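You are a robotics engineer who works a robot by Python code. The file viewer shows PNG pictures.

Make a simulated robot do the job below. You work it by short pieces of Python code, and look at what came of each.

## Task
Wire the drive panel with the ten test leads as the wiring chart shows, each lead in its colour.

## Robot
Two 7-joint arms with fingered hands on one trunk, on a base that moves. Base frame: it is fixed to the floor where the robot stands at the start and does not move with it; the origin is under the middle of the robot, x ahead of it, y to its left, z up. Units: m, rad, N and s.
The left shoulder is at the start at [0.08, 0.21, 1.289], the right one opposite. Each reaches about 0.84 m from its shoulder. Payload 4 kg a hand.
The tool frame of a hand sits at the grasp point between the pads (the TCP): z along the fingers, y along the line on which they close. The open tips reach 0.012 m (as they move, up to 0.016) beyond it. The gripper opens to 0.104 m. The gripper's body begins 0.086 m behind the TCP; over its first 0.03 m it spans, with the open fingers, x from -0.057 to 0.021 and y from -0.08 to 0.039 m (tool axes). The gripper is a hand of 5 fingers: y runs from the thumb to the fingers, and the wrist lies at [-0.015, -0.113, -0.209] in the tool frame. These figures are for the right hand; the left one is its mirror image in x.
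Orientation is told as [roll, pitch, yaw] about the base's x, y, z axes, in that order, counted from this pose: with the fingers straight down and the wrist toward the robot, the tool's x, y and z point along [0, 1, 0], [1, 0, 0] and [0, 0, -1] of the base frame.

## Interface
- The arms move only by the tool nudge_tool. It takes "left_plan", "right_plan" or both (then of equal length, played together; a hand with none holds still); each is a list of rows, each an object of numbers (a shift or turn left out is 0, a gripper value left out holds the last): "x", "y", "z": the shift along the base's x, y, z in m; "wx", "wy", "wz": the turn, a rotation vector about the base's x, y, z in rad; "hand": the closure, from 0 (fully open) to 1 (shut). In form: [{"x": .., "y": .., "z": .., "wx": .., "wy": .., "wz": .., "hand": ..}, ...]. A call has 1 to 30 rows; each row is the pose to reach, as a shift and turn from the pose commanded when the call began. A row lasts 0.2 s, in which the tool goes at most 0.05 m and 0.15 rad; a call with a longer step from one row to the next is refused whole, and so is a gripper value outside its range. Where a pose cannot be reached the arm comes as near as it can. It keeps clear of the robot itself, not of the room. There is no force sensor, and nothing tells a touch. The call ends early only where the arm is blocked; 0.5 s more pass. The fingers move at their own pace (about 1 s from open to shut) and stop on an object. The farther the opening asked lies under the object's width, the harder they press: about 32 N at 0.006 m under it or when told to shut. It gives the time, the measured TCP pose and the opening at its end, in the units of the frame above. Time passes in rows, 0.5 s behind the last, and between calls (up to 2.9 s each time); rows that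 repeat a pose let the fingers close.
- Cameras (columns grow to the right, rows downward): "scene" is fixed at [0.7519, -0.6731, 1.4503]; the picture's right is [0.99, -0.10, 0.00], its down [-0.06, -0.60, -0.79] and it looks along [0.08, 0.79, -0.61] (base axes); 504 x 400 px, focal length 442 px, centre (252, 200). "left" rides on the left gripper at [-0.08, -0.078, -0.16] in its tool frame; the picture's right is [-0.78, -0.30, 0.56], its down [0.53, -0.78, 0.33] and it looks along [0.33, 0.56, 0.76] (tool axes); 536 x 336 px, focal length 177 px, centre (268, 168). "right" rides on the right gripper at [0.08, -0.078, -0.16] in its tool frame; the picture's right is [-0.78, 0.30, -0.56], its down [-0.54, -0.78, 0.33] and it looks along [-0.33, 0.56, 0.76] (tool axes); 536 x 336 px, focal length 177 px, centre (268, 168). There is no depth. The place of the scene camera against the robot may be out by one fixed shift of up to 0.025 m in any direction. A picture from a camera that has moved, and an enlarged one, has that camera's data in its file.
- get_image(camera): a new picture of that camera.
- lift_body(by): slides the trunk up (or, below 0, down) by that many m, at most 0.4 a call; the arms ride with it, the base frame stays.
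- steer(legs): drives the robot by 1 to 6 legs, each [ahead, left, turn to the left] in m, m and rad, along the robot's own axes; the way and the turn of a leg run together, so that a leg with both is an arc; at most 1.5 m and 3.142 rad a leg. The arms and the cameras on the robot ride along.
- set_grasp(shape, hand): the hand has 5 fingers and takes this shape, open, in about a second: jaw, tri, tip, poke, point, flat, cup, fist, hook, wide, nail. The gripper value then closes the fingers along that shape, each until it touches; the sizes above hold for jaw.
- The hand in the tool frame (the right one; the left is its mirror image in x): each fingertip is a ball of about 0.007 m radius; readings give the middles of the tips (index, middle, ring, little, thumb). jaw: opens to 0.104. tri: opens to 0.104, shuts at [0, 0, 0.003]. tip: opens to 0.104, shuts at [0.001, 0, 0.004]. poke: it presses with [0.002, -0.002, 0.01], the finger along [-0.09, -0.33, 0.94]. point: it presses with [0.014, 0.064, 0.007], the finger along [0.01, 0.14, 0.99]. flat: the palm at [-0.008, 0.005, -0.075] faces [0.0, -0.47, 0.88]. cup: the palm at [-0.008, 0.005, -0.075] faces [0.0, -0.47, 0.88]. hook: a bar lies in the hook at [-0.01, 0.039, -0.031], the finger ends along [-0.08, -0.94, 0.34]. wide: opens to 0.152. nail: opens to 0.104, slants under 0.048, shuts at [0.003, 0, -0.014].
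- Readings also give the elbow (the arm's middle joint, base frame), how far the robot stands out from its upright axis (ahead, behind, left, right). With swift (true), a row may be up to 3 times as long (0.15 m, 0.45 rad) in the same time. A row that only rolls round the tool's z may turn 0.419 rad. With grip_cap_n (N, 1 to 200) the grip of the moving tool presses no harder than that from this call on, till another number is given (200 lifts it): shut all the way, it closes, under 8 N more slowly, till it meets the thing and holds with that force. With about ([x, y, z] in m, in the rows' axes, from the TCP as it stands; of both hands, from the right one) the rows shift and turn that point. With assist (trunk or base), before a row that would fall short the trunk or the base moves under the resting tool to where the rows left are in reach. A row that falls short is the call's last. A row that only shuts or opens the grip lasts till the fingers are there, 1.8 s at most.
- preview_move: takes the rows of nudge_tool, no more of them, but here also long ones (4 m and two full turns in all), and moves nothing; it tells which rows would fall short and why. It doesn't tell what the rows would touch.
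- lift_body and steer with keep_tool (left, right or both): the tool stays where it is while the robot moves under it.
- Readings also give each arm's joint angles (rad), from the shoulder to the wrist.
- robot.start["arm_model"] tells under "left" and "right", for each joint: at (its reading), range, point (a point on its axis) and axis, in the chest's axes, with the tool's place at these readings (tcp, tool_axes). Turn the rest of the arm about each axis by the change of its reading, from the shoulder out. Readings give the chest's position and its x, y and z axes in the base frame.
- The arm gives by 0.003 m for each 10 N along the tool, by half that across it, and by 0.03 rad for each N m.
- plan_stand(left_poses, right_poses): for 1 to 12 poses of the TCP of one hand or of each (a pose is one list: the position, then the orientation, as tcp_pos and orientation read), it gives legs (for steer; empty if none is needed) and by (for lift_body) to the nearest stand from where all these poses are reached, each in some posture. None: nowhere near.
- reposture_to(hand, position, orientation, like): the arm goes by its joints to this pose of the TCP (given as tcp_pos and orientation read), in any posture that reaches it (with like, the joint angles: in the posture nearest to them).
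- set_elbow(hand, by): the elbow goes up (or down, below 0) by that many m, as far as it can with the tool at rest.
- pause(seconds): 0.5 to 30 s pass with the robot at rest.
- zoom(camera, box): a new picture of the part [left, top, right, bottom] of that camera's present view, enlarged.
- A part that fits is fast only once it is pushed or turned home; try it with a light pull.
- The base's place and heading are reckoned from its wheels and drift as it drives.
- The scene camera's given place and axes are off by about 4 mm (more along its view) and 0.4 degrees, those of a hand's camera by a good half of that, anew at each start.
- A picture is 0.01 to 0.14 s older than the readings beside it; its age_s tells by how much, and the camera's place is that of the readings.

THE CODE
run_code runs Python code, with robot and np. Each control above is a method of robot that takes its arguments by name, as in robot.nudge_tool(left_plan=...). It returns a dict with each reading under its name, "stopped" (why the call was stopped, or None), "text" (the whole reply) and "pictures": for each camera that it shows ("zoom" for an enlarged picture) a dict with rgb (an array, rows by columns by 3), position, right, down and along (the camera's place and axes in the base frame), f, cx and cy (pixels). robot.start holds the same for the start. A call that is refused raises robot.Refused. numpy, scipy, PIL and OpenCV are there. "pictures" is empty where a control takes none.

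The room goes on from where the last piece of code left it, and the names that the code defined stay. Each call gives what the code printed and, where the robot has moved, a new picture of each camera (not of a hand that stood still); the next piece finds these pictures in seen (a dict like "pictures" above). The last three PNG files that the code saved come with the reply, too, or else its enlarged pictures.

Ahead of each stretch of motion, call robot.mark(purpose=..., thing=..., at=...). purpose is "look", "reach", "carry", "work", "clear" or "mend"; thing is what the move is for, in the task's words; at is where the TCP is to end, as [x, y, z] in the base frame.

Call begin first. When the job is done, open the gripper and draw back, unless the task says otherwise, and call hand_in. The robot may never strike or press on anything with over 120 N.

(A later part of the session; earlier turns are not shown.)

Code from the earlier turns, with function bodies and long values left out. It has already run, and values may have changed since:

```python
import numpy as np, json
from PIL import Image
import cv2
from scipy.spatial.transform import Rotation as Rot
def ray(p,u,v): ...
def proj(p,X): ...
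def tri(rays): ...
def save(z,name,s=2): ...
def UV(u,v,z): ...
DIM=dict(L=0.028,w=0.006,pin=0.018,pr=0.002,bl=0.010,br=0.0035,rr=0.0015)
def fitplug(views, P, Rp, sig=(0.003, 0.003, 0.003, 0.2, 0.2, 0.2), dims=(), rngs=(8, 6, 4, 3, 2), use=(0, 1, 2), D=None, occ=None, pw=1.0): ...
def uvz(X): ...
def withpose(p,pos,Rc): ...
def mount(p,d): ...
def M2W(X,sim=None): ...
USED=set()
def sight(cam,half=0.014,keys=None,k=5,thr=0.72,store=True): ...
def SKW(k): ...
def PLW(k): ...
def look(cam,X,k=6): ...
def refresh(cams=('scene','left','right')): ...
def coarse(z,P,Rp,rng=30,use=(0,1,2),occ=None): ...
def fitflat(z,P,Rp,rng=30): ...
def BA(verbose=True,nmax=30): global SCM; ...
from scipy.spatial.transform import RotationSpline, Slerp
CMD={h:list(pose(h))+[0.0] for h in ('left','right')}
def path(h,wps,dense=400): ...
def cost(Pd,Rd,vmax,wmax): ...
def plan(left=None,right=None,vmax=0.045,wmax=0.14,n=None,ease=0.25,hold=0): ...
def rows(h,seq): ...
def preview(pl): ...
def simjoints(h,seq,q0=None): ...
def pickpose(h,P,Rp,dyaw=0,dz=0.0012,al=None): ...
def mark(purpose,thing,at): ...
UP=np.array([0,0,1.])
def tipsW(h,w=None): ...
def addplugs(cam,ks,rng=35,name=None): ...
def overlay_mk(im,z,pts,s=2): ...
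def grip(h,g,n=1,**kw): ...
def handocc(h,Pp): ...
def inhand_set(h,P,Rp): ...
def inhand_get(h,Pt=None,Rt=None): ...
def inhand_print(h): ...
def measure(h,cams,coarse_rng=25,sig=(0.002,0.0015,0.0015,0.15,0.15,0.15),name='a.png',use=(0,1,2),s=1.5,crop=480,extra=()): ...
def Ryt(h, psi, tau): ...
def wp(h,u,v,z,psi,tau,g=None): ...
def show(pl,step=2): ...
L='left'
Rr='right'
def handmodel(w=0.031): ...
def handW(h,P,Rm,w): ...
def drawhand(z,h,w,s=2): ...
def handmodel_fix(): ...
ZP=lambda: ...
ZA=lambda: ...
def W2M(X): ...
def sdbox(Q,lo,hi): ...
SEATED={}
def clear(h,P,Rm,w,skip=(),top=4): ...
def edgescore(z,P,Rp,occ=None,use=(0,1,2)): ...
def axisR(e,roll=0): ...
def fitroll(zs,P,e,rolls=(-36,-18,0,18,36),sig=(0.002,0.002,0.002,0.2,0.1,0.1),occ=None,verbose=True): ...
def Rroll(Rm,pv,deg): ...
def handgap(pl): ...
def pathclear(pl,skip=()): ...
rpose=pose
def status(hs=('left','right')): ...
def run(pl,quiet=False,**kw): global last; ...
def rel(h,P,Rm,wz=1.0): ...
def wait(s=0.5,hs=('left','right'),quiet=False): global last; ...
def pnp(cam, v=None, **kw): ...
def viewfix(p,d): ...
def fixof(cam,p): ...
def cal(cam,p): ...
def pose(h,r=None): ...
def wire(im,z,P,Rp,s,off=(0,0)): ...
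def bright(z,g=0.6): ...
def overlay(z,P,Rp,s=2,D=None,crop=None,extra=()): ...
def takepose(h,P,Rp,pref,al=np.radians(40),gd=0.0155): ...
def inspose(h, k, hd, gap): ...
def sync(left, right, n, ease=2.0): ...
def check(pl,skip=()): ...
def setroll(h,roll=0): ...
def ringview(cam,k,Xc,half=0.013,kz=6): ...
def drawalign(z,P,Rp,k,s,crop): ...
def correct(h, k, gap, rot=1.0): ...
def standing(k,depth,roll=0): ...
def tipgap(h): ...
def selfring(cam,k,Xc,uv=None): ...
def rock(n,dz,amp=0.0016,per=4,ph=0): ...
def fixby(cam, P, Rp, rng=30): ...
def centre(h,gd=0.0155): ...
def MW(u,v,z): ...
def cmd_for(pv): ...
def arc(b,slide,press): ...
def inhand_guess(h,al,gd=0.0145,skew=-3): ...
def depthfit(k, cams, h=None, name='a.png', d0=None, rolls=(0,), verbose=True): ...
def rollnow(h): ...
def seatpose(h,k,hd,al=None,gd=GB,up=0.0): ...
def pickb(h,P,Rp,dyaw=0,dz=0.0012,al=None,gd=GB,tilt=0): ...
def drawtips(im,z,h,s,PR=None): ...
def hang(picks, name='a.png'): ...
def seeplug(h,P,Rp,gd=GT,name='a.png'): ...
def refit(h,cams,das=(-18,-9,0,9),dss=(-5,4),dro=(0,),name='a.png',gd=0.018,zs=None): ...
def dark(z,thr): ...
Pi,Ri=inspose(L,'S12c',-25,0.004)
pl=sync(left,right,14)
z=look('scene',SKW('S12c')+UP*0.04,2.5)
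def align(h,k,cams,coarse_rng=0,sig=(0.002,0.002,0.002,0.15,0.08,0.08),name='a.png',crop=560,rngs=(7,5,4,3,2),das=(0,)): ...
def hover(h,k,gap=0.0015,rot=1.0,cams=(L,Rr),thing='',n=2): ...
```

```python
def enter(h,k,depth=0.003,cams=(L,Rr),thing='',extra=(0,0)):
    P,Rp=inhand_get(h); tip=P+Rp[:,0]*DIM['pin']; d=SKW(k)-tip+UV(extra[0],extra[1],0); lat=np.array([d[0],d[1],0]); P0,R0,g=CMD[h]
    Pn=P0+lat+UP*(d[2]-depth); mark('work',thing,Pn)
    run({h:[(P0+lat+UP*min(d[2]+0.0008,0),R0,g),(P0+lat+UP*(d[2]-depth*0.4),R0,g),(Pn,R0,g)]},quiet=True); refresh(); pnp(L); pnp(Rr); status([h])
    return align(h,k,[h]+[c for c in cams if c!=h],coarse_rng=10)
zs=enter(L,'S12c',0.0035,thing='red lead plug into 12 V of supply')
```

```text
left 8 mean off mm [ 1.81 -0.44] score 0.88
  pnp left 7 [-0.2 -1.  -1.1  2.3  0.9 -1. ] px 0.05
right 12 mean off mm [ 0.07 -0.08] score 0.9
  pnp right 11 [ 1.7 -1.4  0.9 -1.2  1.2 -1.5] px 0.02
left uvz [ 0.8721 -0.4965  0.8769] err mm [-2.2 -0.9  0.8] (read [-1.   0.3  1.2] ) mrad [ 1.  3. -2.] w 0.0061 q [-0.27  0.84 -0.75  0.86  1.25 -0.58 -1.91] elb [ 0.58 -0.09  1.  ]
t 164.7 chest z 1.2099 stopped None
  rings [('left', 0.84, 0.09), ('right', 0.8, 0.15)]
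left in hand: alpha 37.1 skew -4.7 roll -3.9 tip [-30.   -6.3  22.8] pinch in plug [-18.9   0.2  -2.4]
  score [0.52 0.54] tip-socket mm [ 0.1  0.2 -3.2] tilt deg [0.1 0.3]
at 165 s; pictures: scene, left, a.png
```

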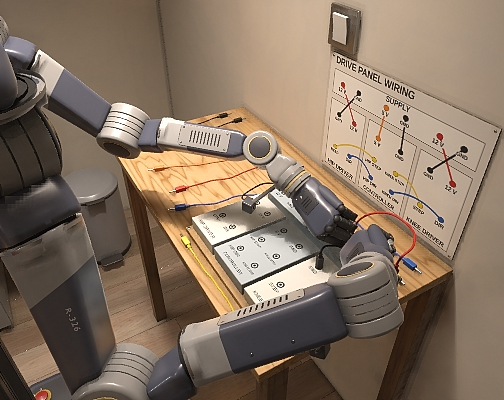

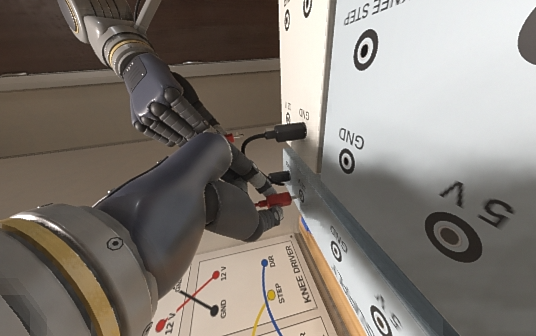

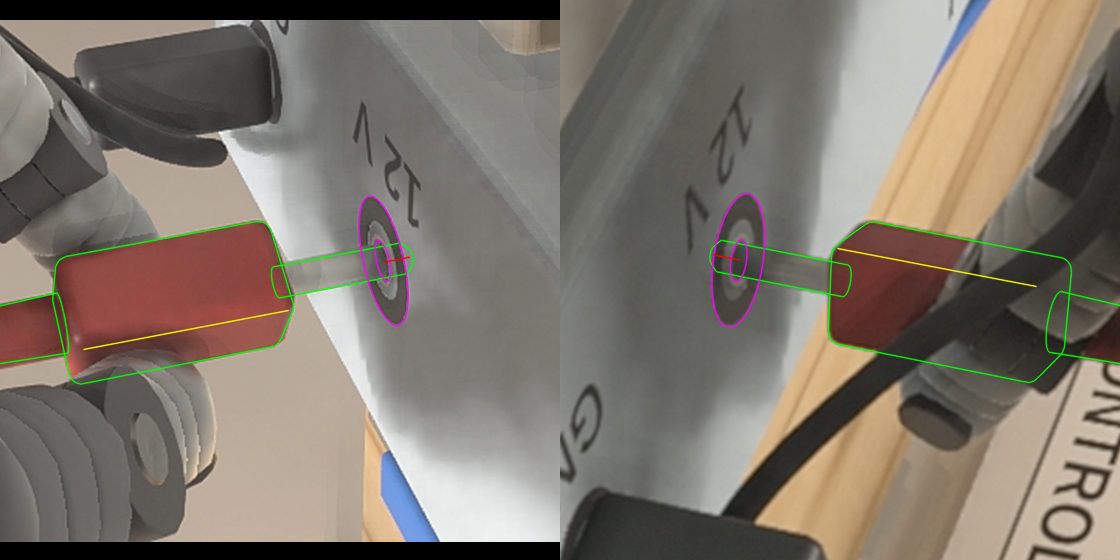

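```python
P0,R0,g=CMD[L]; P0=P0.copy()
mark('work','red lead plug into 12 V of supply',P0-UP*0.009)
run({L:[(P0+d,R0,g) for d in rock(5,0.009,amp=0.0007)]},grip_cap_n=11)
pnp(L); pnp(Rr)
zs=align(L,'S12c',[L,Rr],coarse_rng=20); print(tipgap(L))
```

```text
left uvz [ 0.8735 -0.4959  0.8705] err mm [-0.8 -0.3  3.4] (read [ 1.2 -1.5  3.3] ) mrad [-2.  1. -3.] w 0.0053 q [-0.28  0.84 -0.74  0.83  1.28 -0.57 -1.95] elb [ 0.58 -0.1   1.  ]
t 165.9 chest z 1.2099 stopped None
left 8 mean off mm [-0.34  1.35] score 0.87
  pnp left 5 [ 0.2 -1.5  0.   1.3 -0.8  0.2] px 0.07
right 11 mean off mm [-2.1  -0.76] score 0.91
  pnp right 11 [ 1.9 -1.3  0.8 -1.   1.5 -1.2] px 0.04
  rings [('left', 0.78, 0.15), ('right', 0.72, 0.07)]
left in hand: alpha 34.9 skew -5.7 roll -5.6 tip [-30.3  -6.7  21.6] pinch in plug [-18.4   0.5  -1.7]
  score [0.44 0.38] tip-socket mm [ 0.2  0.2 -9.1] tilt deg [-1.4  2. ]
(21.2, [-0.0024, 0.0079, 0.0037], [0.0003, -0.0131, 0.0027], 0.0053)
at 166 s; pictures: scene, left, a.png
```

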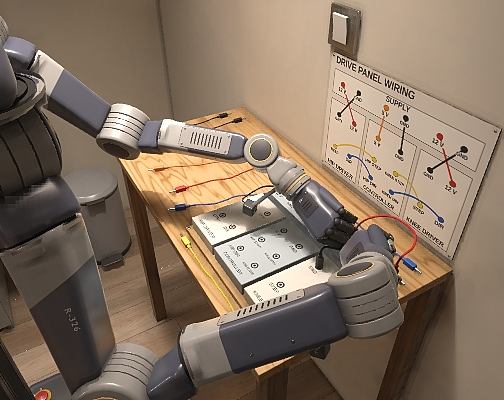

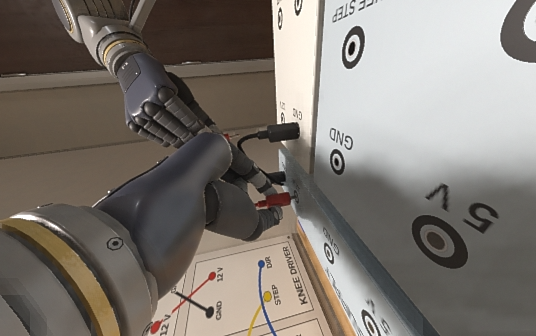

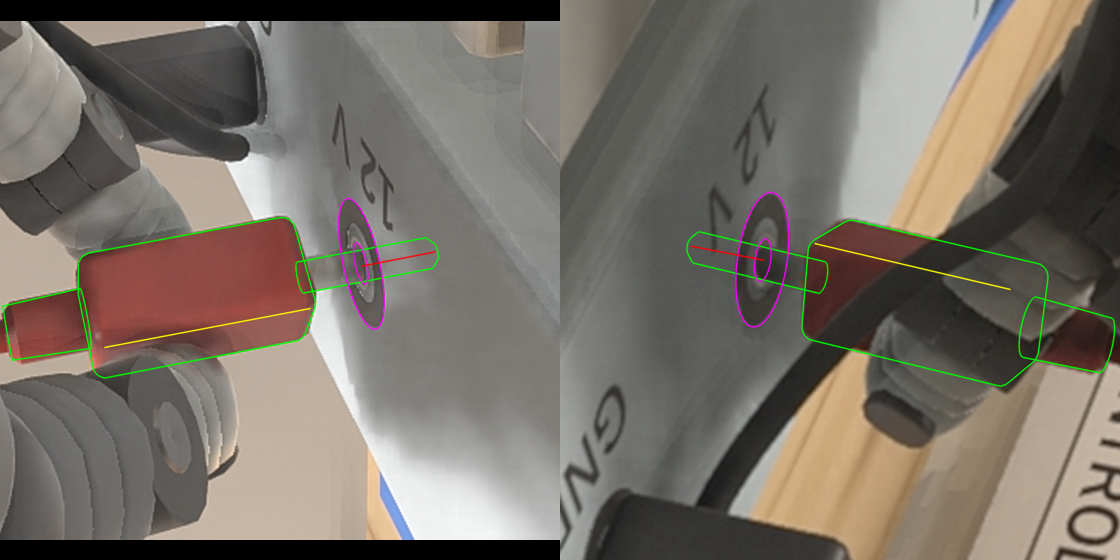

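```python
P0,R0,g=CMD[L]; P0=P0+UV(-0.0007,0.001,0)
mark('work','red lead plug into 12 V of supply',P0-UP*0.010)
run({L:[(P0+d,R0,g) for d in rock(6,0.010,amp=0.0008)]},grip_cap_n=11)
pnp(L); pnp(Rr)
zs=align(L,'S12c',[L,Rr],coarse_rng=20); print(tipgap(L))
```

```text
left uvz [ 0.8721 -0.4938  0.866 ] err mm [-1.5  0.8  8.9] (read [ 1.1 -1.   8.5] ) mrad [-6. -5. -2.] w 0.0053 q [-0.28  0.83 -0.72  0.82  1.31 -0.56 -1.99] elb [ 0.58 -0.09  0.99]
t 167.2 chest z 1.2088 stopped None
left 7 mean off mm [-1.21  1.99] score 0.86
  pnp left 5 [ 1.3 -2.2 -0.1  1.1 -0.2 -0. ] px 0.06
right 10 mean off mm [-1.24 -0.76] score 0.91
  pnp right 10 [ 1.  -1.8  0.8  0.2  0.1 -0.3] px 0.03
  rings [('left', 0.67, 0.18), ('right', 0.51, nan)]
left in hand: alpha 35.0 skew -5.5 roll -6.9 tip [-28.   -6.1  20.8] pinch in plug [-16.3   0.5  -2.4]
  score [0.38 0.29] tip-socket mm [  0.2   0.3 -11.4] tilt deg [-1.2  1.4]
(20.9, [-0.0015, 0.0082, 0.005], [0.0012, -0.0125, 0.0034], 0.0053)
at 167 s; pictures: scene, left, a.png
```

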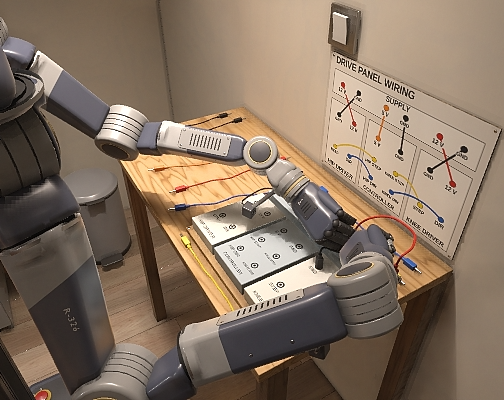

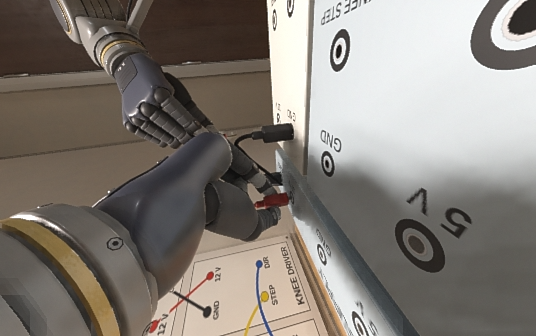

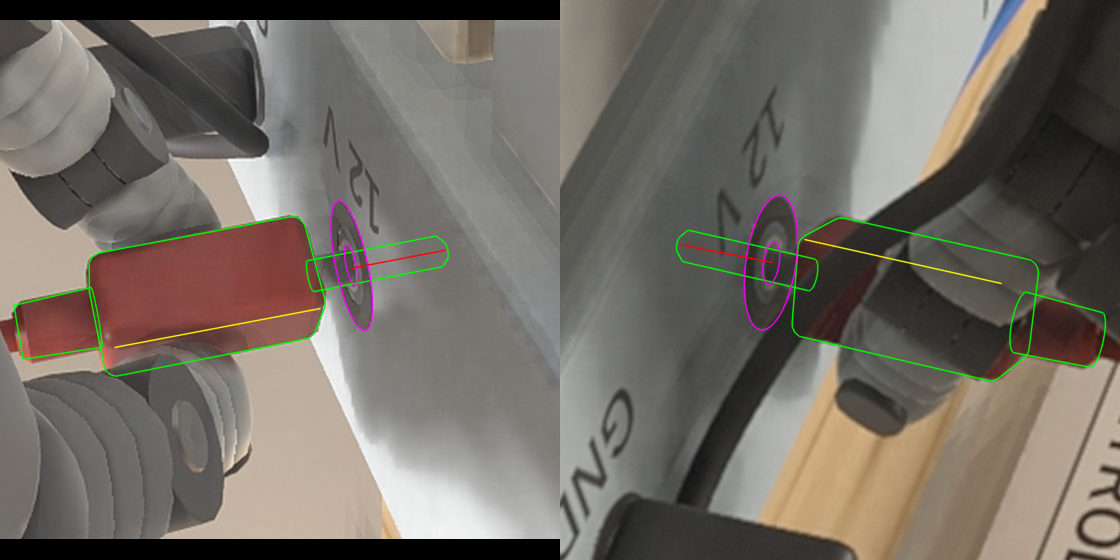

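```python
P0,R0,g=CMD[L]; P0=P0.copy()
seq=[P0+UV(-0.0008,0.0008,0),P0+UV(-0.0016,0.0016,-0.0005),P0+UV(-0.0024,0.0022,-0.0015),P0+UV(-0.0018,0.0016,-0.0025)]
mark('work','red lead plug into 12 V of supply',seq[-1])
run({L:[(p,R0,g) for p in seq]},grip_cap_n=12)
pnp(L); pnp(Rr)
zs=align(L,'S12c',[L,Rr],coarse_rng=20); print(tipgap(L))
```

```text
left uvz [ 0.8701 -0.4924  0.8594] err mm [-1.7  0.6  4.8] (read [0.5 0.1 5.7] ) mrad [-6.  6. -3.] w 0.0009 q [-0.28  0.82 -0.73  0.83  1.3  -0.57 -1.98] elb [ 0.58 -0.09  0.99]
t 168.1 chest z 1.2081 stopped None
left 5 mean off mm [-3.1   2.72] score 0.85
  pnp left 3 [ 0.6 -1.8  1.1  2.   1.3  2.2] px 0.02
right 10 mean off mm [-1.47  1.21] score 0.91
  pnp right 9 [ 1.4 -1.3  0.4 -1.7 -0.2 -0.1] px 0.02
  rings [('left', 0.63, 0.05), ('right', 0.25, nan)]
left in hand: alpha 36.5 skew -3.6 roll -11.1 tip [-22.4  -4.7  20.5] pinch in plug [-13.5   0.5  -1.4]
  score [0.37 0.33] tip-socket mm [ -0.2   0.4 -12. ] tilt deg [-1.3 -0.7]
(21.9, [-0.0015, 0.0082, 0.005], [0.0059, -0.0123, 0.0026], 0.0009)
at 168 s; pictures: scene, left, a.png
```

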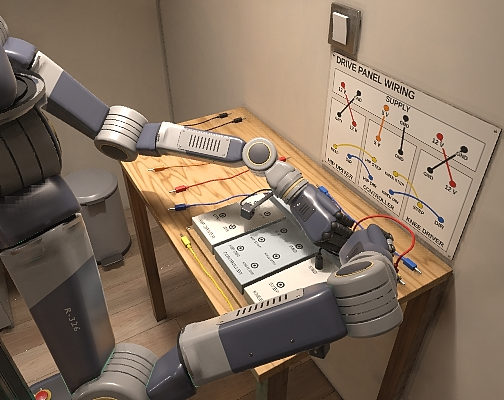

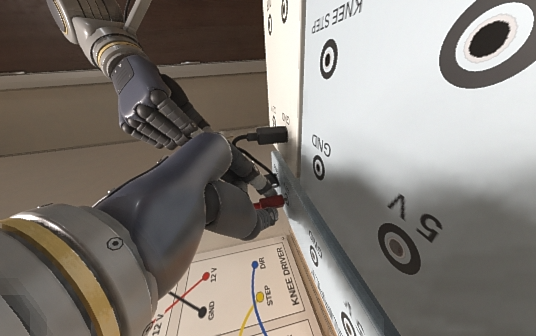

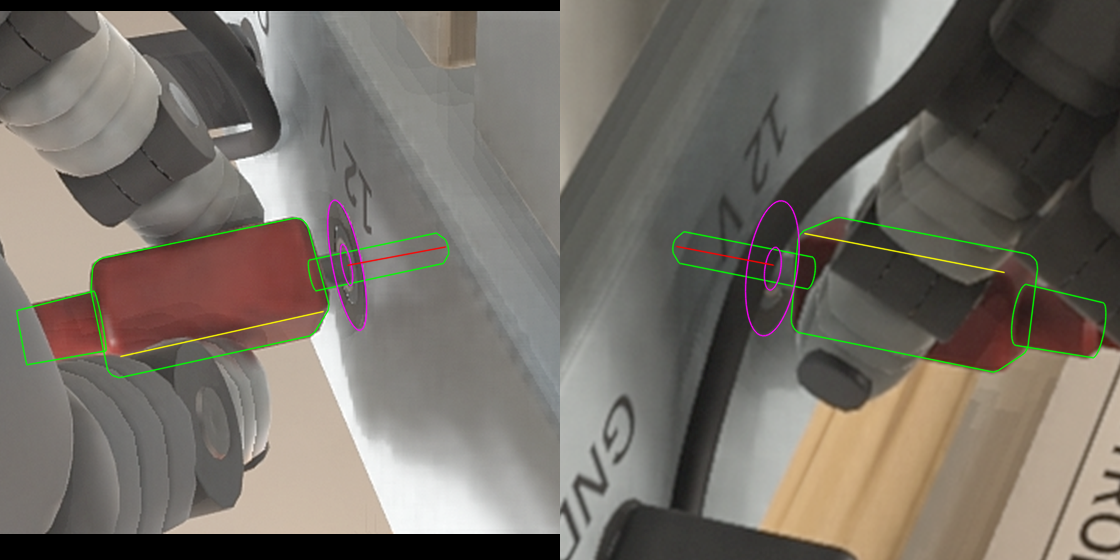

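```python
ERR={L:UV(-0.0015,-0.0004,0.001),Rr:UV(-0.0015,-0.0008,0.001)}
def bootpose(h,k,dep,Rn=None,gd=0.031):
    Rn=CMD[h][1] if Rn is None else Rn; s=1 if h=='right' else -1
    return SKW(k)+UP*(DIM['pin']-dep+gd)-Rn@np.array([0.001*s,-0.002,0.0042])-ERR[h],Rn
def regrip(h,k,dep,Rn=None,thing='',go=0.83):
    P0,R0,g=CMD[h]; Pb,Rn=bootpose(h,k,dep,Rn); Pu=pose(h)[0]-ERR[h]; Pu=np.array([(Pu[0]+Pb[0])/2,(Pu[1]+Pb[1])/2,max(Pu[2]-0.001,P0[2])])
    sl=Slerp([0,1],Rot.from_matrix([R0,Rn])); n=max(2,int(np.ceil(Rot.from_matrix(Rn@R0.T).magnitude()/0.13)))
    seq=[((P0+Pu)/2,R0,go),(Pu,R0,go)]+[(Pu+(Pb-Pu)*(i/n),sl(i/n).as_matrix(),go) for i in range(1,n+1)]+[(Pb,Rn,1.0)]*4
    return seq
seq=regrip(L,'S12c',0.012); print([uvz(p[0]).round(4) for p in seq])
mark('work','red lead plug into 12 V of supply',seq[-1][0])
run({L:seq},grip_cap_n=7)
pnp(L); pnp(Rr); print(tipgap(L))
dep,P,Rp=depthfit('S12c',[L,Rr],L,rolls=(rollnow(L),)); inhand_print(L)
```

```text
[array([ 0.8717, -0.4934,  0.8566]), array([ 0.8716, -0.4938,  0.8586]), array([ 0.8717, -0.4937,  0.8692]), array([ 0.8718, -0.4937,  0.8798]), array([ 0.8718, -0.4937,  0.8798]), array([ 0.8718, -0.4937,  0.8798]), array([ 0.8718, -0.4937,  0.8798]), array([ 0.8718, -0.4937,  0.8798])]
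left uvz [ 0.8689 -0.4931  0.8811] err mm [-2.9  0.6  1.3] (read [-1.4  1.2  0.3] ) mrad [ 2.  2. -0.] w 0.0016 q [-0.24  0.84 -0.78  0.89  1.24 -0.58 -1.87] elb [ 0.58 -0.09  1.  ]
t 170.9 chest z 1.2081 stopped None
left 8 mean off mm [0.05 0.41] score 0.89
  pnp left 7 [ 0.5 -1.1 -0.4 -0.6 -0.6 -2.1] px 0.05
right 10 mean off mm [-1.55  1.2 ] score 0.91
  pnp right 10 [ 1.4 -1.3  0.4 -1.6 -0.2 -0.5] px 0.03
(18.6, [-0.0008, 0.008, 0.0037], [0.0001, -0.0106, 0.0031], 0.0016)
  depth mm 12.2 lateral [-0.3 -0. ] tilt [1.6 0.6] face az 55 score 0.45
left in hand: alpha 38.3 skew -5.6 roll -9.7 tip [-37.9  -6.7  33.6] pinch in plug [-32.2  -0.7  -0.3]
at 171 s; pictures: scene, left, a.png
```

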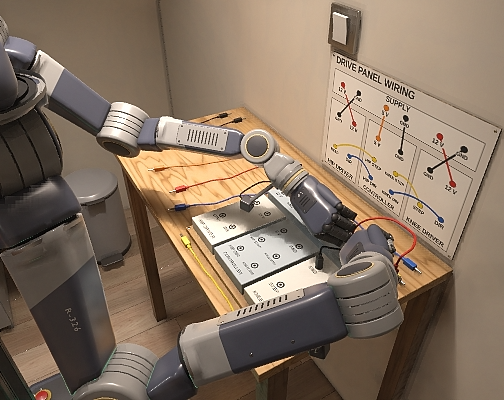

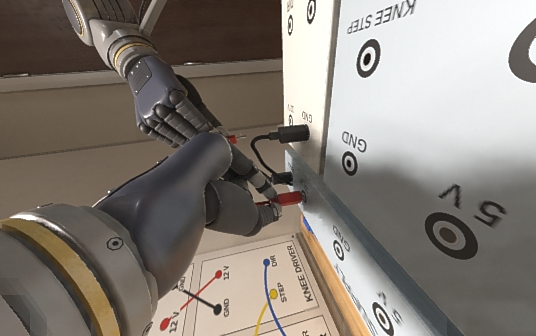

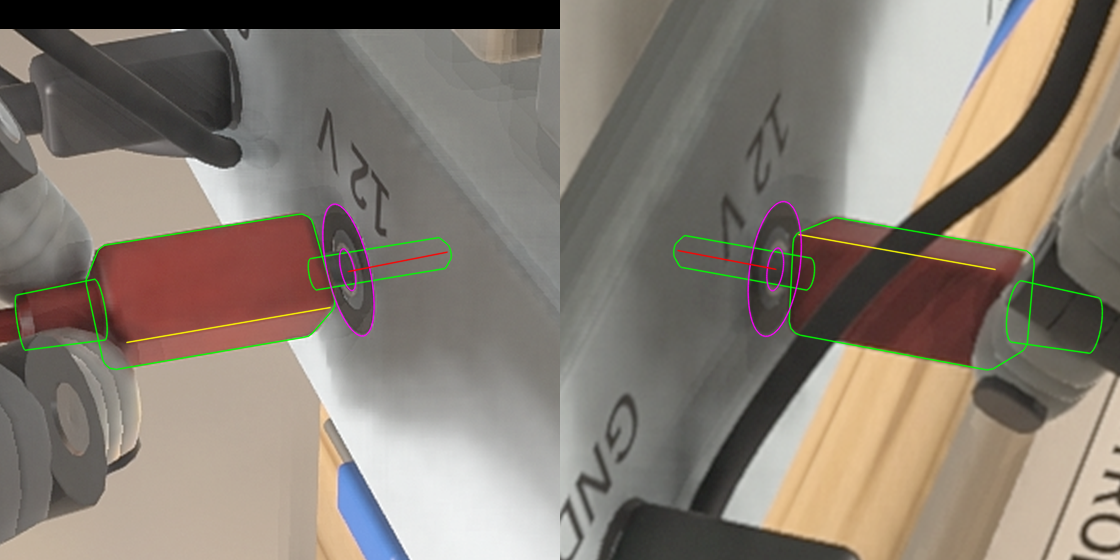

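```python
def press(h,k,dz,off=(0,0),amp=0.0013,n=6,cams=(L,Rr),thing='',cap=7):
    P0,R0,g=CMD[h]; P0=P0.copy(); o=UV(off[0],off[1],0); mark('work',thing,P0+o-UP*dz)
    run({h:[(P0+o*min(1,(i+1)/(n-2))+d,R0,g) for i,d in enumerate(rock(n,dz,amp=amp))]},grip_cap_n=cap)
    pnp(L); pnp(Rr); dep,P,Rp=depthfit(k,[h]+[c for c in cams if c!=h],h,rolls=(rollnow(h),)); inhand_print(h); print(tipgap(h)); return dep
dep=press(L,'S12c',0.0145,thing='red lead plug into 12 V of supply')
```

```text
left uvz [ 0.8689 -0.4928  0.875 ] err mm [-2.9  0.9  9.7] (read [-0.5 -0.4  8.4] ) mrad [ -4. -11.  -2.] w 0.0008 q [-0.26  0.83 -0.76  0.86  1.28 -0.56 -1.93] elb [ 0.58 -0.09  0.99]
t 172.2 chest z 1.209 stopped None
left 8 mean off mm [-1.41  1.96] score 0.87
  pnp left 6 [ 1.7 -2.1 -0.2 -0.6  0.9 -0.1] px 0.03
right 11 mean off mm [-2.64  1.12] score 0.9
  pnp right 9 [ 2.3 -2.4  0.7 -1.  -0.5 -1. ] px 0.02
  depth mm 15.8 lateral [-0.  -0.5] tilt [0.5 1.7] face az 54 score 0.35
left in hand: alpha 36.2 skew -6.5 roll -11.0 tip [-36.9  -7.3  30.9] pinch in plug [-30.3  -0.2  -0.2]
(17.3, [-0.0013, 0.0067, 0.0042], [0.0018, -0.0103, 0.0027], 0.0008)
at 184 s; pictures: scene, left, a.png
```

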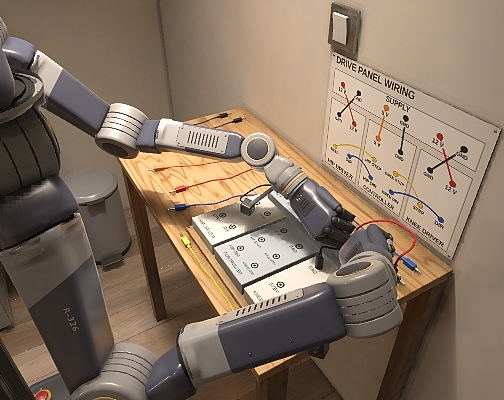

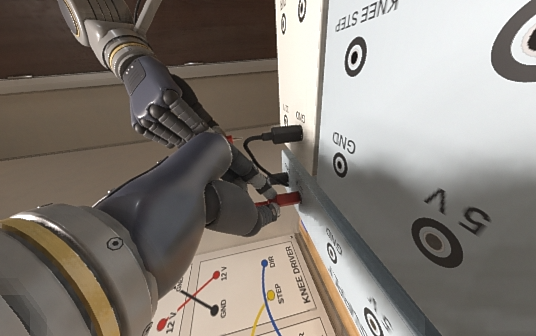

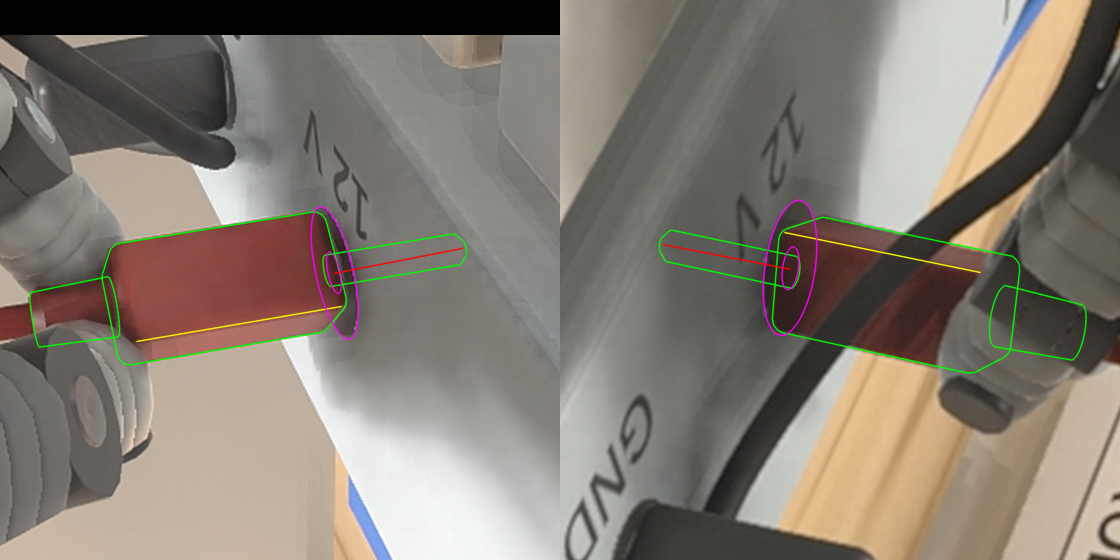

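```python
P0,R0,g=CMD[L]; P0=P0.copy()
seq=[P0+UV(0,0.001,-0.0005),P0+UV(0.0004,0.002,-0.0015),P0+UV(0.0003,0.001,-0.002)]
mark('work','red lead plug into 12 V of supply',seq[-1])
run({L:[(p,R0,g) for p in seq]},grip_cap_n=7,quiet=True); print(np.round(1000*(uvz(rpose(L)[0])-uvz(CMD[L][0])),1))
def pull(h,k,up=0.0125,cams=(L,Rr),thing=''):
    P0,R0,g=CMD[h]; P0=P0.copy(); mark('work','light pull on '+thing,P0+UP*up)
    run({h:[(P0+UP*up*0.6,R0,g),(P0+UP*up,R0,g)]},grip_cap_n=5)
    pnp(L); pnp(Rr); dep,P,Rp=depthfit(k,[h]+[c for c in cams if c!=h],h,rolls=(rollnow(h),)); inhand_print(h); print(tipgap(h)); return dep
dep=pull(L,'S12c',0.0135,thing='red plug in 12 V of supply')
```

```text
[-0.5 -1.2 10.1]
left uvz [ 0.8708 -0.4915  0.8779] err mm [-1.3  1.2  1.1] (read [ 0.6  0.9 -0.7] ) mrad [ 1.  4. -2.] w 0.0002 q [-0.25  0.83 -0.77  0.88  1.25 -0.58 -1.88] elb [ 0.58 -0.09  1.  ]
t 187.1 chest z 1.2066 stopped None
left 8 mean off mm [0.29 1.75] score 0.88
  pnp left 6 [ 0.3 -2.5 -0.6  0.9  0.6 -0.6] px 0.07
right 10 mean off mm [-1.78 -1.38] score 0.91
  pnp right 10 [ 1.5 -2.   1.1  0.6 -0.9 -0.1] px 0.03
  depth mm 15.8 lateral [-0.1 -0.2] tilt [0.1 0.1] face az 54 score 0.72
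left in hand: alpha 37.2 skew -4.5 roll -11.0 tip [-38.7  -5.5  33.2] pinch in plug [-32.1  -0.4  -0.7]
(16.2, [-0.0013, 0.0067, 0.0042], [-0.0002, -0.0094, 0.0025], 0.0002)
at 187 s; pictures: scene, a.png
```

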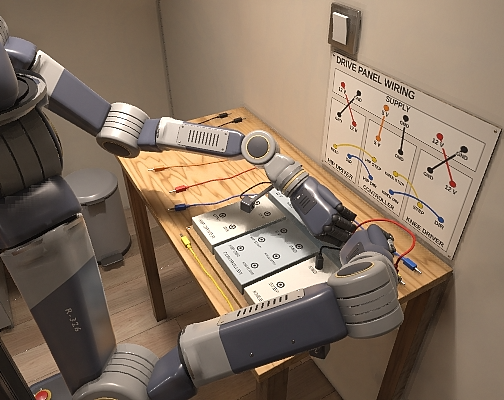

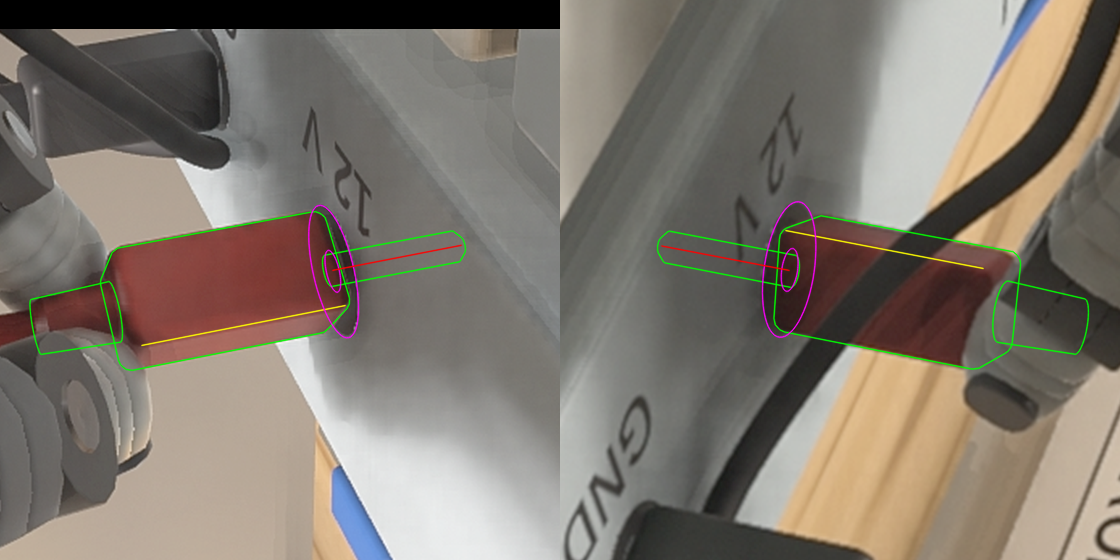

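```python
def feet(cam,ks,s=3,crop=(300,330)):
    ims=[]
    for k in ks:
        z=look(cam,SKW(k)+UP*0.005,6); c=proj(z,SKW(k)+UP*0.004); a=proj(z,SKW(k)+UP*0.01)-proj(z,SKW(k)); px=z['f']/((SKW(k)-z['position'])@z['along'])/1000
        ang=np.degrees(np.arctan2(a[0],-a[1])); M=cv2.getRotationMatrix2D((float(c[0]),float(c[1])),ang,12/px); M[:,2]+=np.array([crop[0]/2,crop[1]*0.6])-c
        im=cv2.warpAffine(z['rgb'],M,crop,flags=cv2.INTER_CUBIC); im=(255*(im/255.)**0.6).astype(np.uint8); cv2.putText(im,k,(5,20),0,0.7,(0,255,0),2); ims.append(im)
    return np.hstack(ims)
Image.fromarray(np.vstack([feet(L,['S12c','SGc','KG']),feet(Rr,['S12c','SGc','KG'])])).save('a.png')
```

```text
at 187 s; pictures: a.png
```

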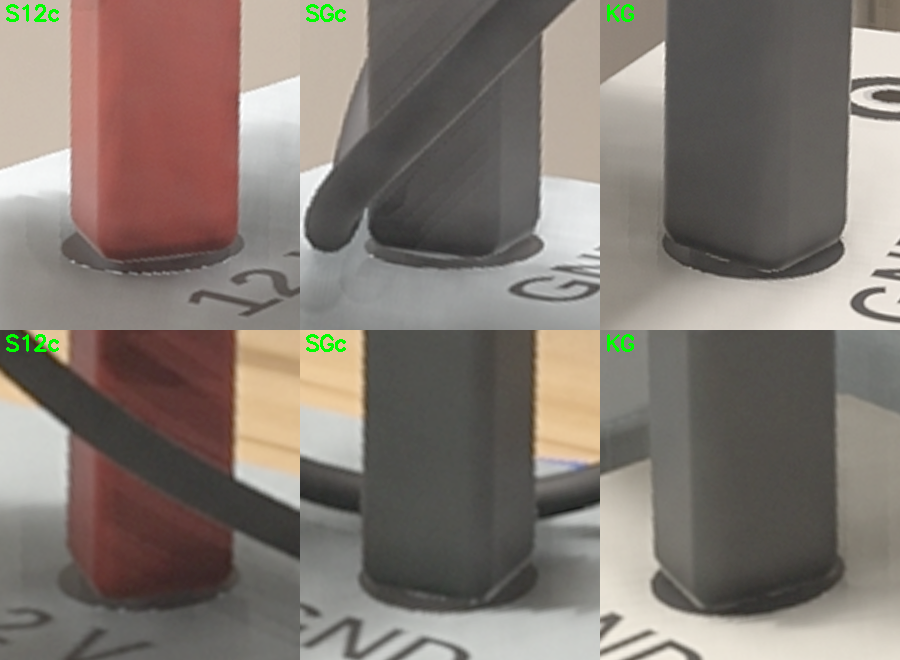

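```python
SEATED['S12c']='red'; USED.add('S12c')
refit(Rr,[Rr,L],das=(-12,-5,2,9),dss=(-4,3),dro=(0,)); print(tipgap(Rr))
for hd in (0,10,20):
    Pi,Ri=inspose(Rr,'K12',hd,0.004); pl=plan(right=[(Pi,Ri)]); J=simjoints(Rr,pl[Rr])
    print(hd,uvz(Pi),clear(Rr,Pi-UP*0.013,Ri,0.006),clear(Rr,Pi-UP*0.012,Ri,0.018,top=1),J[-1].round(2))
```

```text
scores [0.52, 0.51, 0.35, 0.34, 0.34, 0.34, 0.23, 0.19]
right in hand: alpha 33.6 skew 2.8 roll 4.9 tip [26.6  0.3 25.5] pinch in plug [-16.8  -0.7   4.2]
(23.5, [0.0008, 0.0108, 0.0042], [0.002, -0.0126, 0.003], 0.0076)
0 [ 0.7939 -0.5368  0.8822] [(7.8, 'KG', 'index mid'), (7.8, 'KG', 'index tip'), (16.9, 'blocks', 'index tip'), (17.0, 'blocks', 'thumb tip')] [(5.5, 'KG', 'index mid')] [ 1.2   0.21 -0.7   1.71  1.12 -1.39 -2.35  0.    0.62]
10 [ 0.7938 -0.5379  0.8822] [(13.2, 'KG', 'index mid'), (13.2, 'KG', 'index tip'), (16.9, 'blocks', 'index tip'), (17.0, 'blocks', 'thumb tip')] [(10.2, 'KG', 'index tip')] [ 1.23  0.35 -0.76  1.59  1.28 -1.48 -2.45  0.    0.53]
20 [ 0.7938 -0.5391  0.8822] [(16.9, 'blocks', 'index tip'), (17.0, 'blocks', 'thumb tip'), (17.6, 'KG', 'index tip'), (18.7, 'KG', 'index mid')] [(14.6, 'KG', 'index tip')] [ 1.2   0.48 -0.79  1.45  1.41 -1.57 -2.56  0.    0.44]
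at 187 s; pictures: a.png
```

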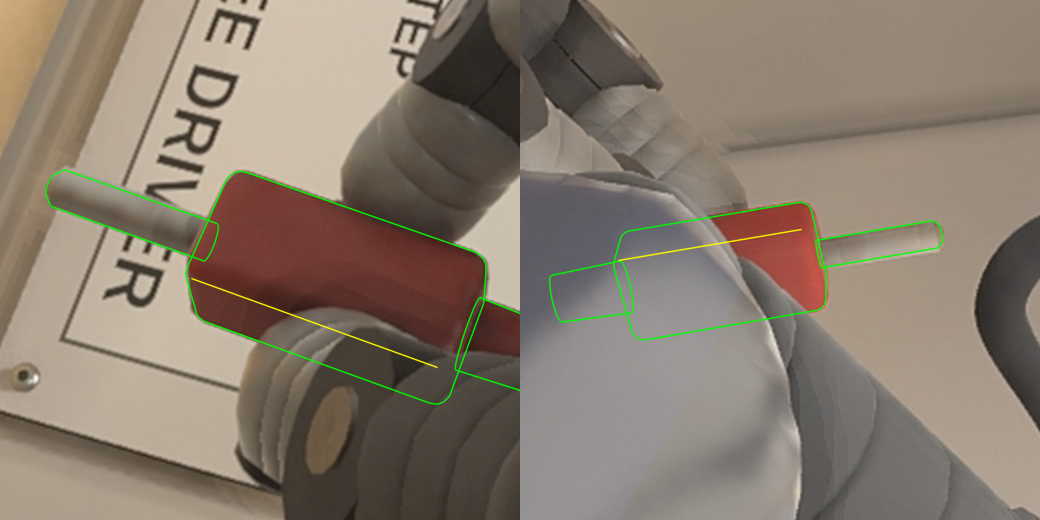

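```python
def release(h,way,thing,go=0.80):
    P0,R0,g=CMD[h]; P0=P0.copy(); hv=R0[:,2]*[1,1,0]; hv=hv/np.linalg.norm(hv)
    first=[(P0,R0,go),(P0,R0,go)]; keep=list(CMD[h]); CMD[h]=[P0,R0,go]
    rest=plan(**{h:[(P0-hv*0.016+UP*0.014,R0,go)]+way},vmax=0.04)[h]; CMD[h]=keep
    return first+rest
seqL=release(L,[wp(L,0.80,-0.44,0.935,-115,53,0.76),wp(L,0.765,-0.41,0.935,-115,53,0.76)],'red lead')
Pi,Ri=inspose(Rr,'K12',12,0.005); Pi=Pi-ERR[Rr]
plR=plan(right=[(Pi+UV(0.004,-0.03,0.02),Ri),(Pi+UV(0,-0.005,0.004),Ri),(Pi,Ri)],vmax=0.025)[Rr]
N=len(seqL)+len(plR)-5; pad=lambda s,N,front=0,h=None: [tuple(CMD[h])]*front+s+[s[-1]]*(N-front-len(s))
pl={L:pad(seqL,N,0,L),Rr:pad(plR,N,N-len(plR),Rr)}; print(len(seqL),len(plR),N); check(pl,skip=('S12c',))
mark('carry','red lead plug to 12 V of knee driver',Pi)
run(pl,grip_cap_n=7); pnp(L); pnp(Rr); print(tipgap(Rr))
zs=align(Rr,'K12',[Rr,L],coarse_rng=25,das=(-8,0,8))
z=look('scene',SKW('K12')+UV(0.04,0.03,0.03),2.5); save(z,'b.png',2)
```

```text
7 6 8
left min margin 0.83 max err 0.0 max dq 0.22
right min margin 0.47 max err 0.0 max dq 0.1
hand gap 0.052
left tightest ((14.9, 'SGc', 'index tip'), 0)
right tightest ((15.8, 'KG', 'index tip'), 7)
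tcp dist [0.136 0.133 0.135 0.146]
left max step 0.039 0.035
right max step 0.021 0.1
['every row is in reach']
left uvz [ 0.7624 -0.4107  0.9394] err mm [-2.6 -0.7  4.4] (read [-1.5  0.2  2.9] ) mrad [ 0.  0. -5.] w 0.023 q [ 0.09  0.53 -0.91  1.66  0.75 -0.94 -1.46] elb [ 0.51 -0.02  0.95]
right uvz [ 0.7938 -0.5388  0.8827] err mm [-1.5 -1.5  0.5] (read [-1.9 -2.4  0.8] ) mrad [-2. -2.  3.] w 0.0067 q [ 1.34  0.42 -0.93  1.56  1.37 -1.44 -2.46] elb [ 0.38 -0.58  0.93]
t 190.5 chest z 1.2069 stopped None
left 14 mean off mm [ 1.99 -0.12] score 0.93
  pnp left 13 [-0.3 -0.6 -1.1  0.5  0.8 -0.7] px 0.05
right 6 mean off mm [-0.43 -0.27] score 0.88
  pnp right 5 [ 0.4 -1.6  0.5 -0.1 -0.1 -1.3] px 0.04
(23.7, [0.0008, 0.0108, 0.0042], [0.002, -0.0129, 0.0049], 0.0067)
  rings [('right', 0.68, 0.05), ('left', 0.76, 0.28)]
right in hand: alpha 38.4 skew 2.7 roll 4.6 tip [24.7  0.3 27.9] pinch in plug [-16.5  -0.5   3.8]
  score [0.61 0.56] tip-socket mm [ 2.7 -1.7  5.2] tilt deg [4.7 0.8]
at 191 s; pictures: scene, right, left, a.png, b.png
```

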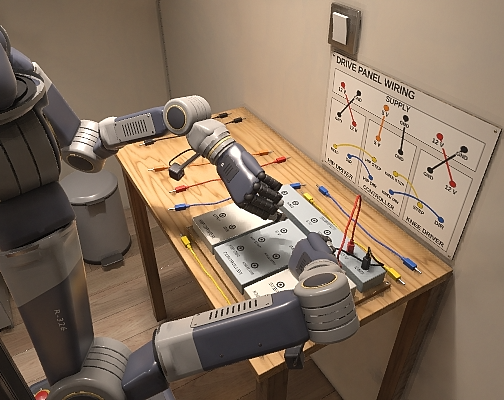

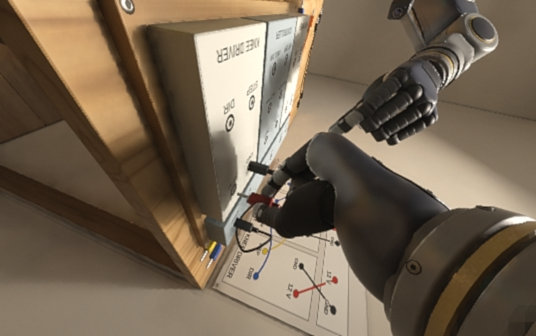

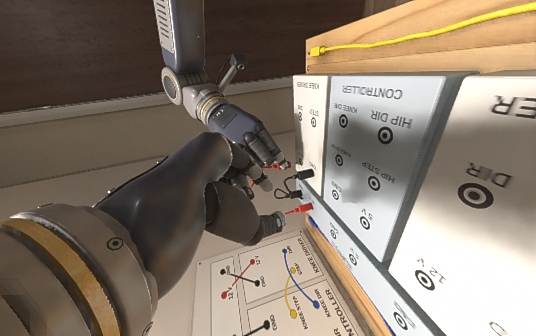

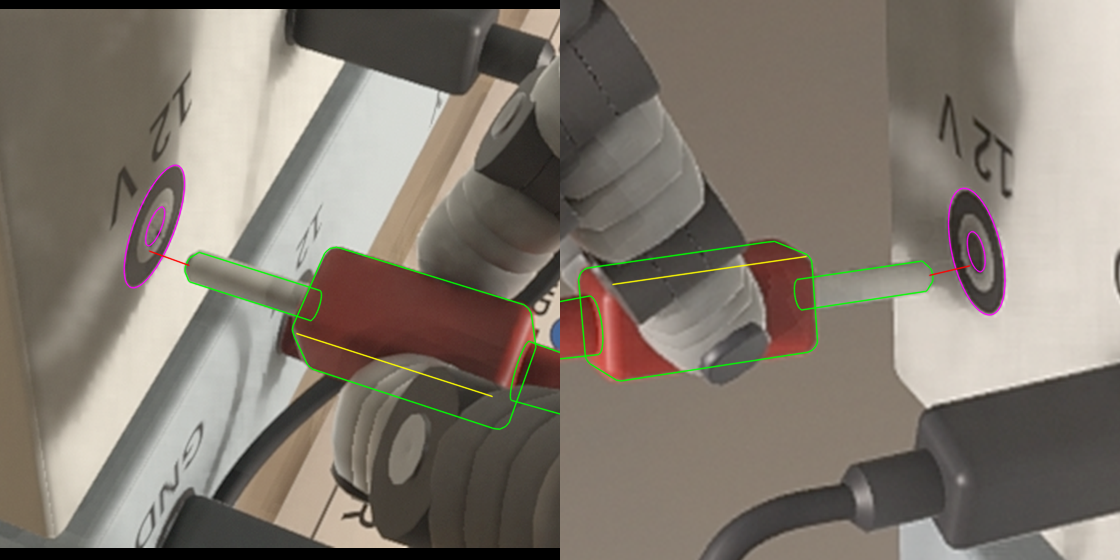

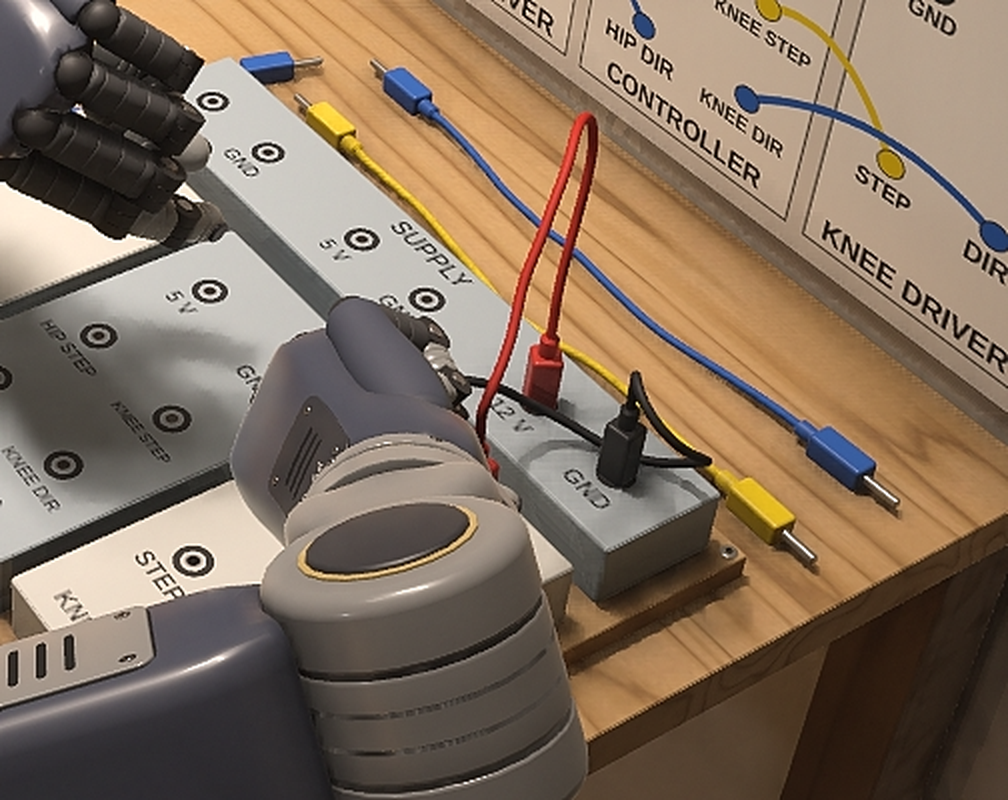

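```python
zs=hover(Rr,'K12',thing='red lead plug to 12 V of knee driver')
```

```text
left 13 mean off mm [-0.04  0.01] score 0.94
  pnp left 13 [-0.3 -0.6 -1.1  0.3  0.2 -0.6] px 0.05
right 8 mean off mm [-0.65  1.25] score 0.91
  pnp right 7 [ 0.5 -1.4  0.1 -0.  -1.  -1.3] px 0.03
right uvz [ 0.7933 -0.5378  0.8807] err mm [-2.2 -2.7  1.5] (read [-1.2 -1.1  0.6] ) mrad [ 4. -0.  0.] w 0.0067 q [ 1.3   0.47 -0.94  1.55  1.35 -1.46 -2.37] elb [ 0.39 -0.6   0.94]
t 192.1 chest z 1.2069 stopped None
  rings [('right', 0.62, 0.12), ('left', 0.7, 0.28)]
right in hand: alpha 39.5 skew 2.9 roll 5.3 tip [23.9  0.3 28.2] pinch in plug [-16.2  -0.6   3.9]
  score [0.59 0.52] tip-socket mm [0.3 0.8 2.5] tilt deg [1.2 0.8]
at 193 s; pictures: scene, right, a.png
```

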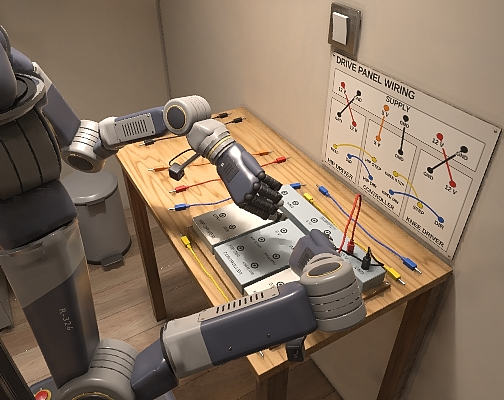

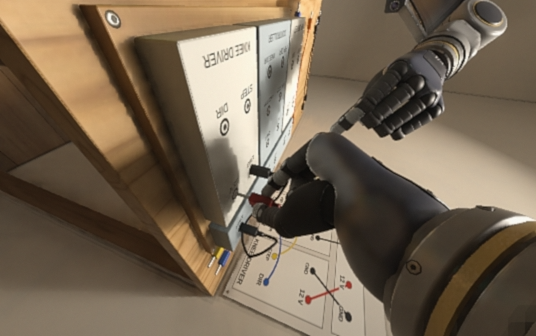

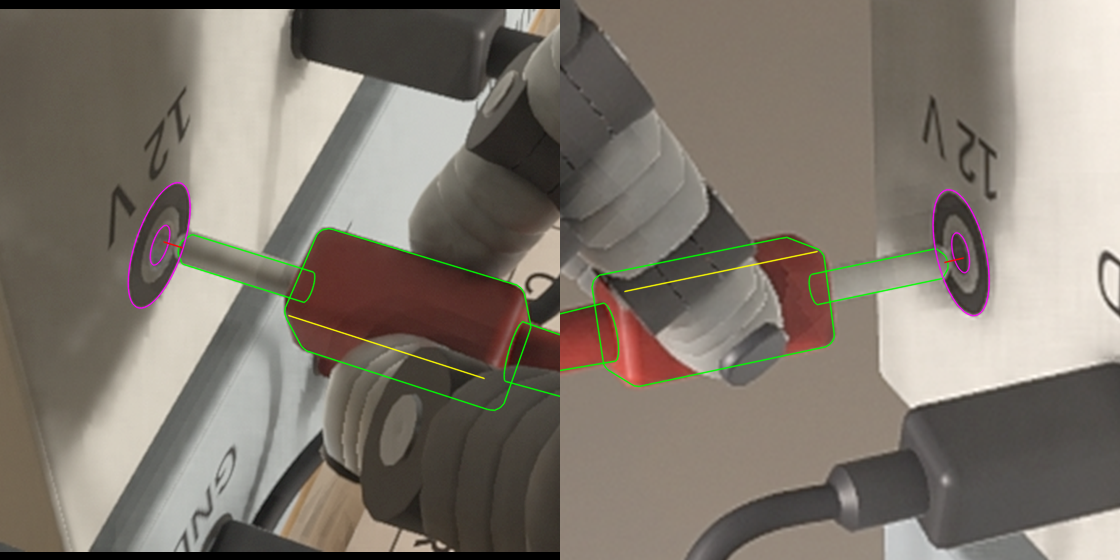

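```python
zs=enter(Rr,'K12',0.0035,thing='red lead plug into 12 V of knee driver',extra=(-0.0002,0))
```

```text
left 13 mean off mm [ 1.95 -0.02] score 0.94
  pnp left 13 [-0.3 -0.6 -1.1  0.4  0.8 -0.9] px 0.05
right 5 mean off mm [-0.3  -4.04] score 0.86
  pnp right 4 [ 0.5 -0.1  1.4 -0.3 -0.8 -0.2] px 0.04
right uvz [ 0.7925 -0.5381  0.874 ] err mm [-2.5 -2.2  0.8] (read [-2.2 -3.1 -1.1] ) mrad [5. 1. 1.] w 0.0067 q [ 1.3   0.46 -0.94  1.54  1.35 -1.45 -2.39] elb [ 0.39 -0.59  0.93]
t 193.6 chest z 1.2069 stopped None
  rings [('right', 0.6, 0.41), ('left', 0.65, 0.34)]
right in hand: alpha 40.8 skew 1.8 roll 5.9 tip [22.9 -0.5 28.2] pinch in plug [-15.5  -0.8   3.8]
  score [0.6  0.51] tip-socket mm [ 0.3 -0.1 -3.5] tilt deg [2.6 0.1]
at 194 s; pictures: scene, right, a.png
```

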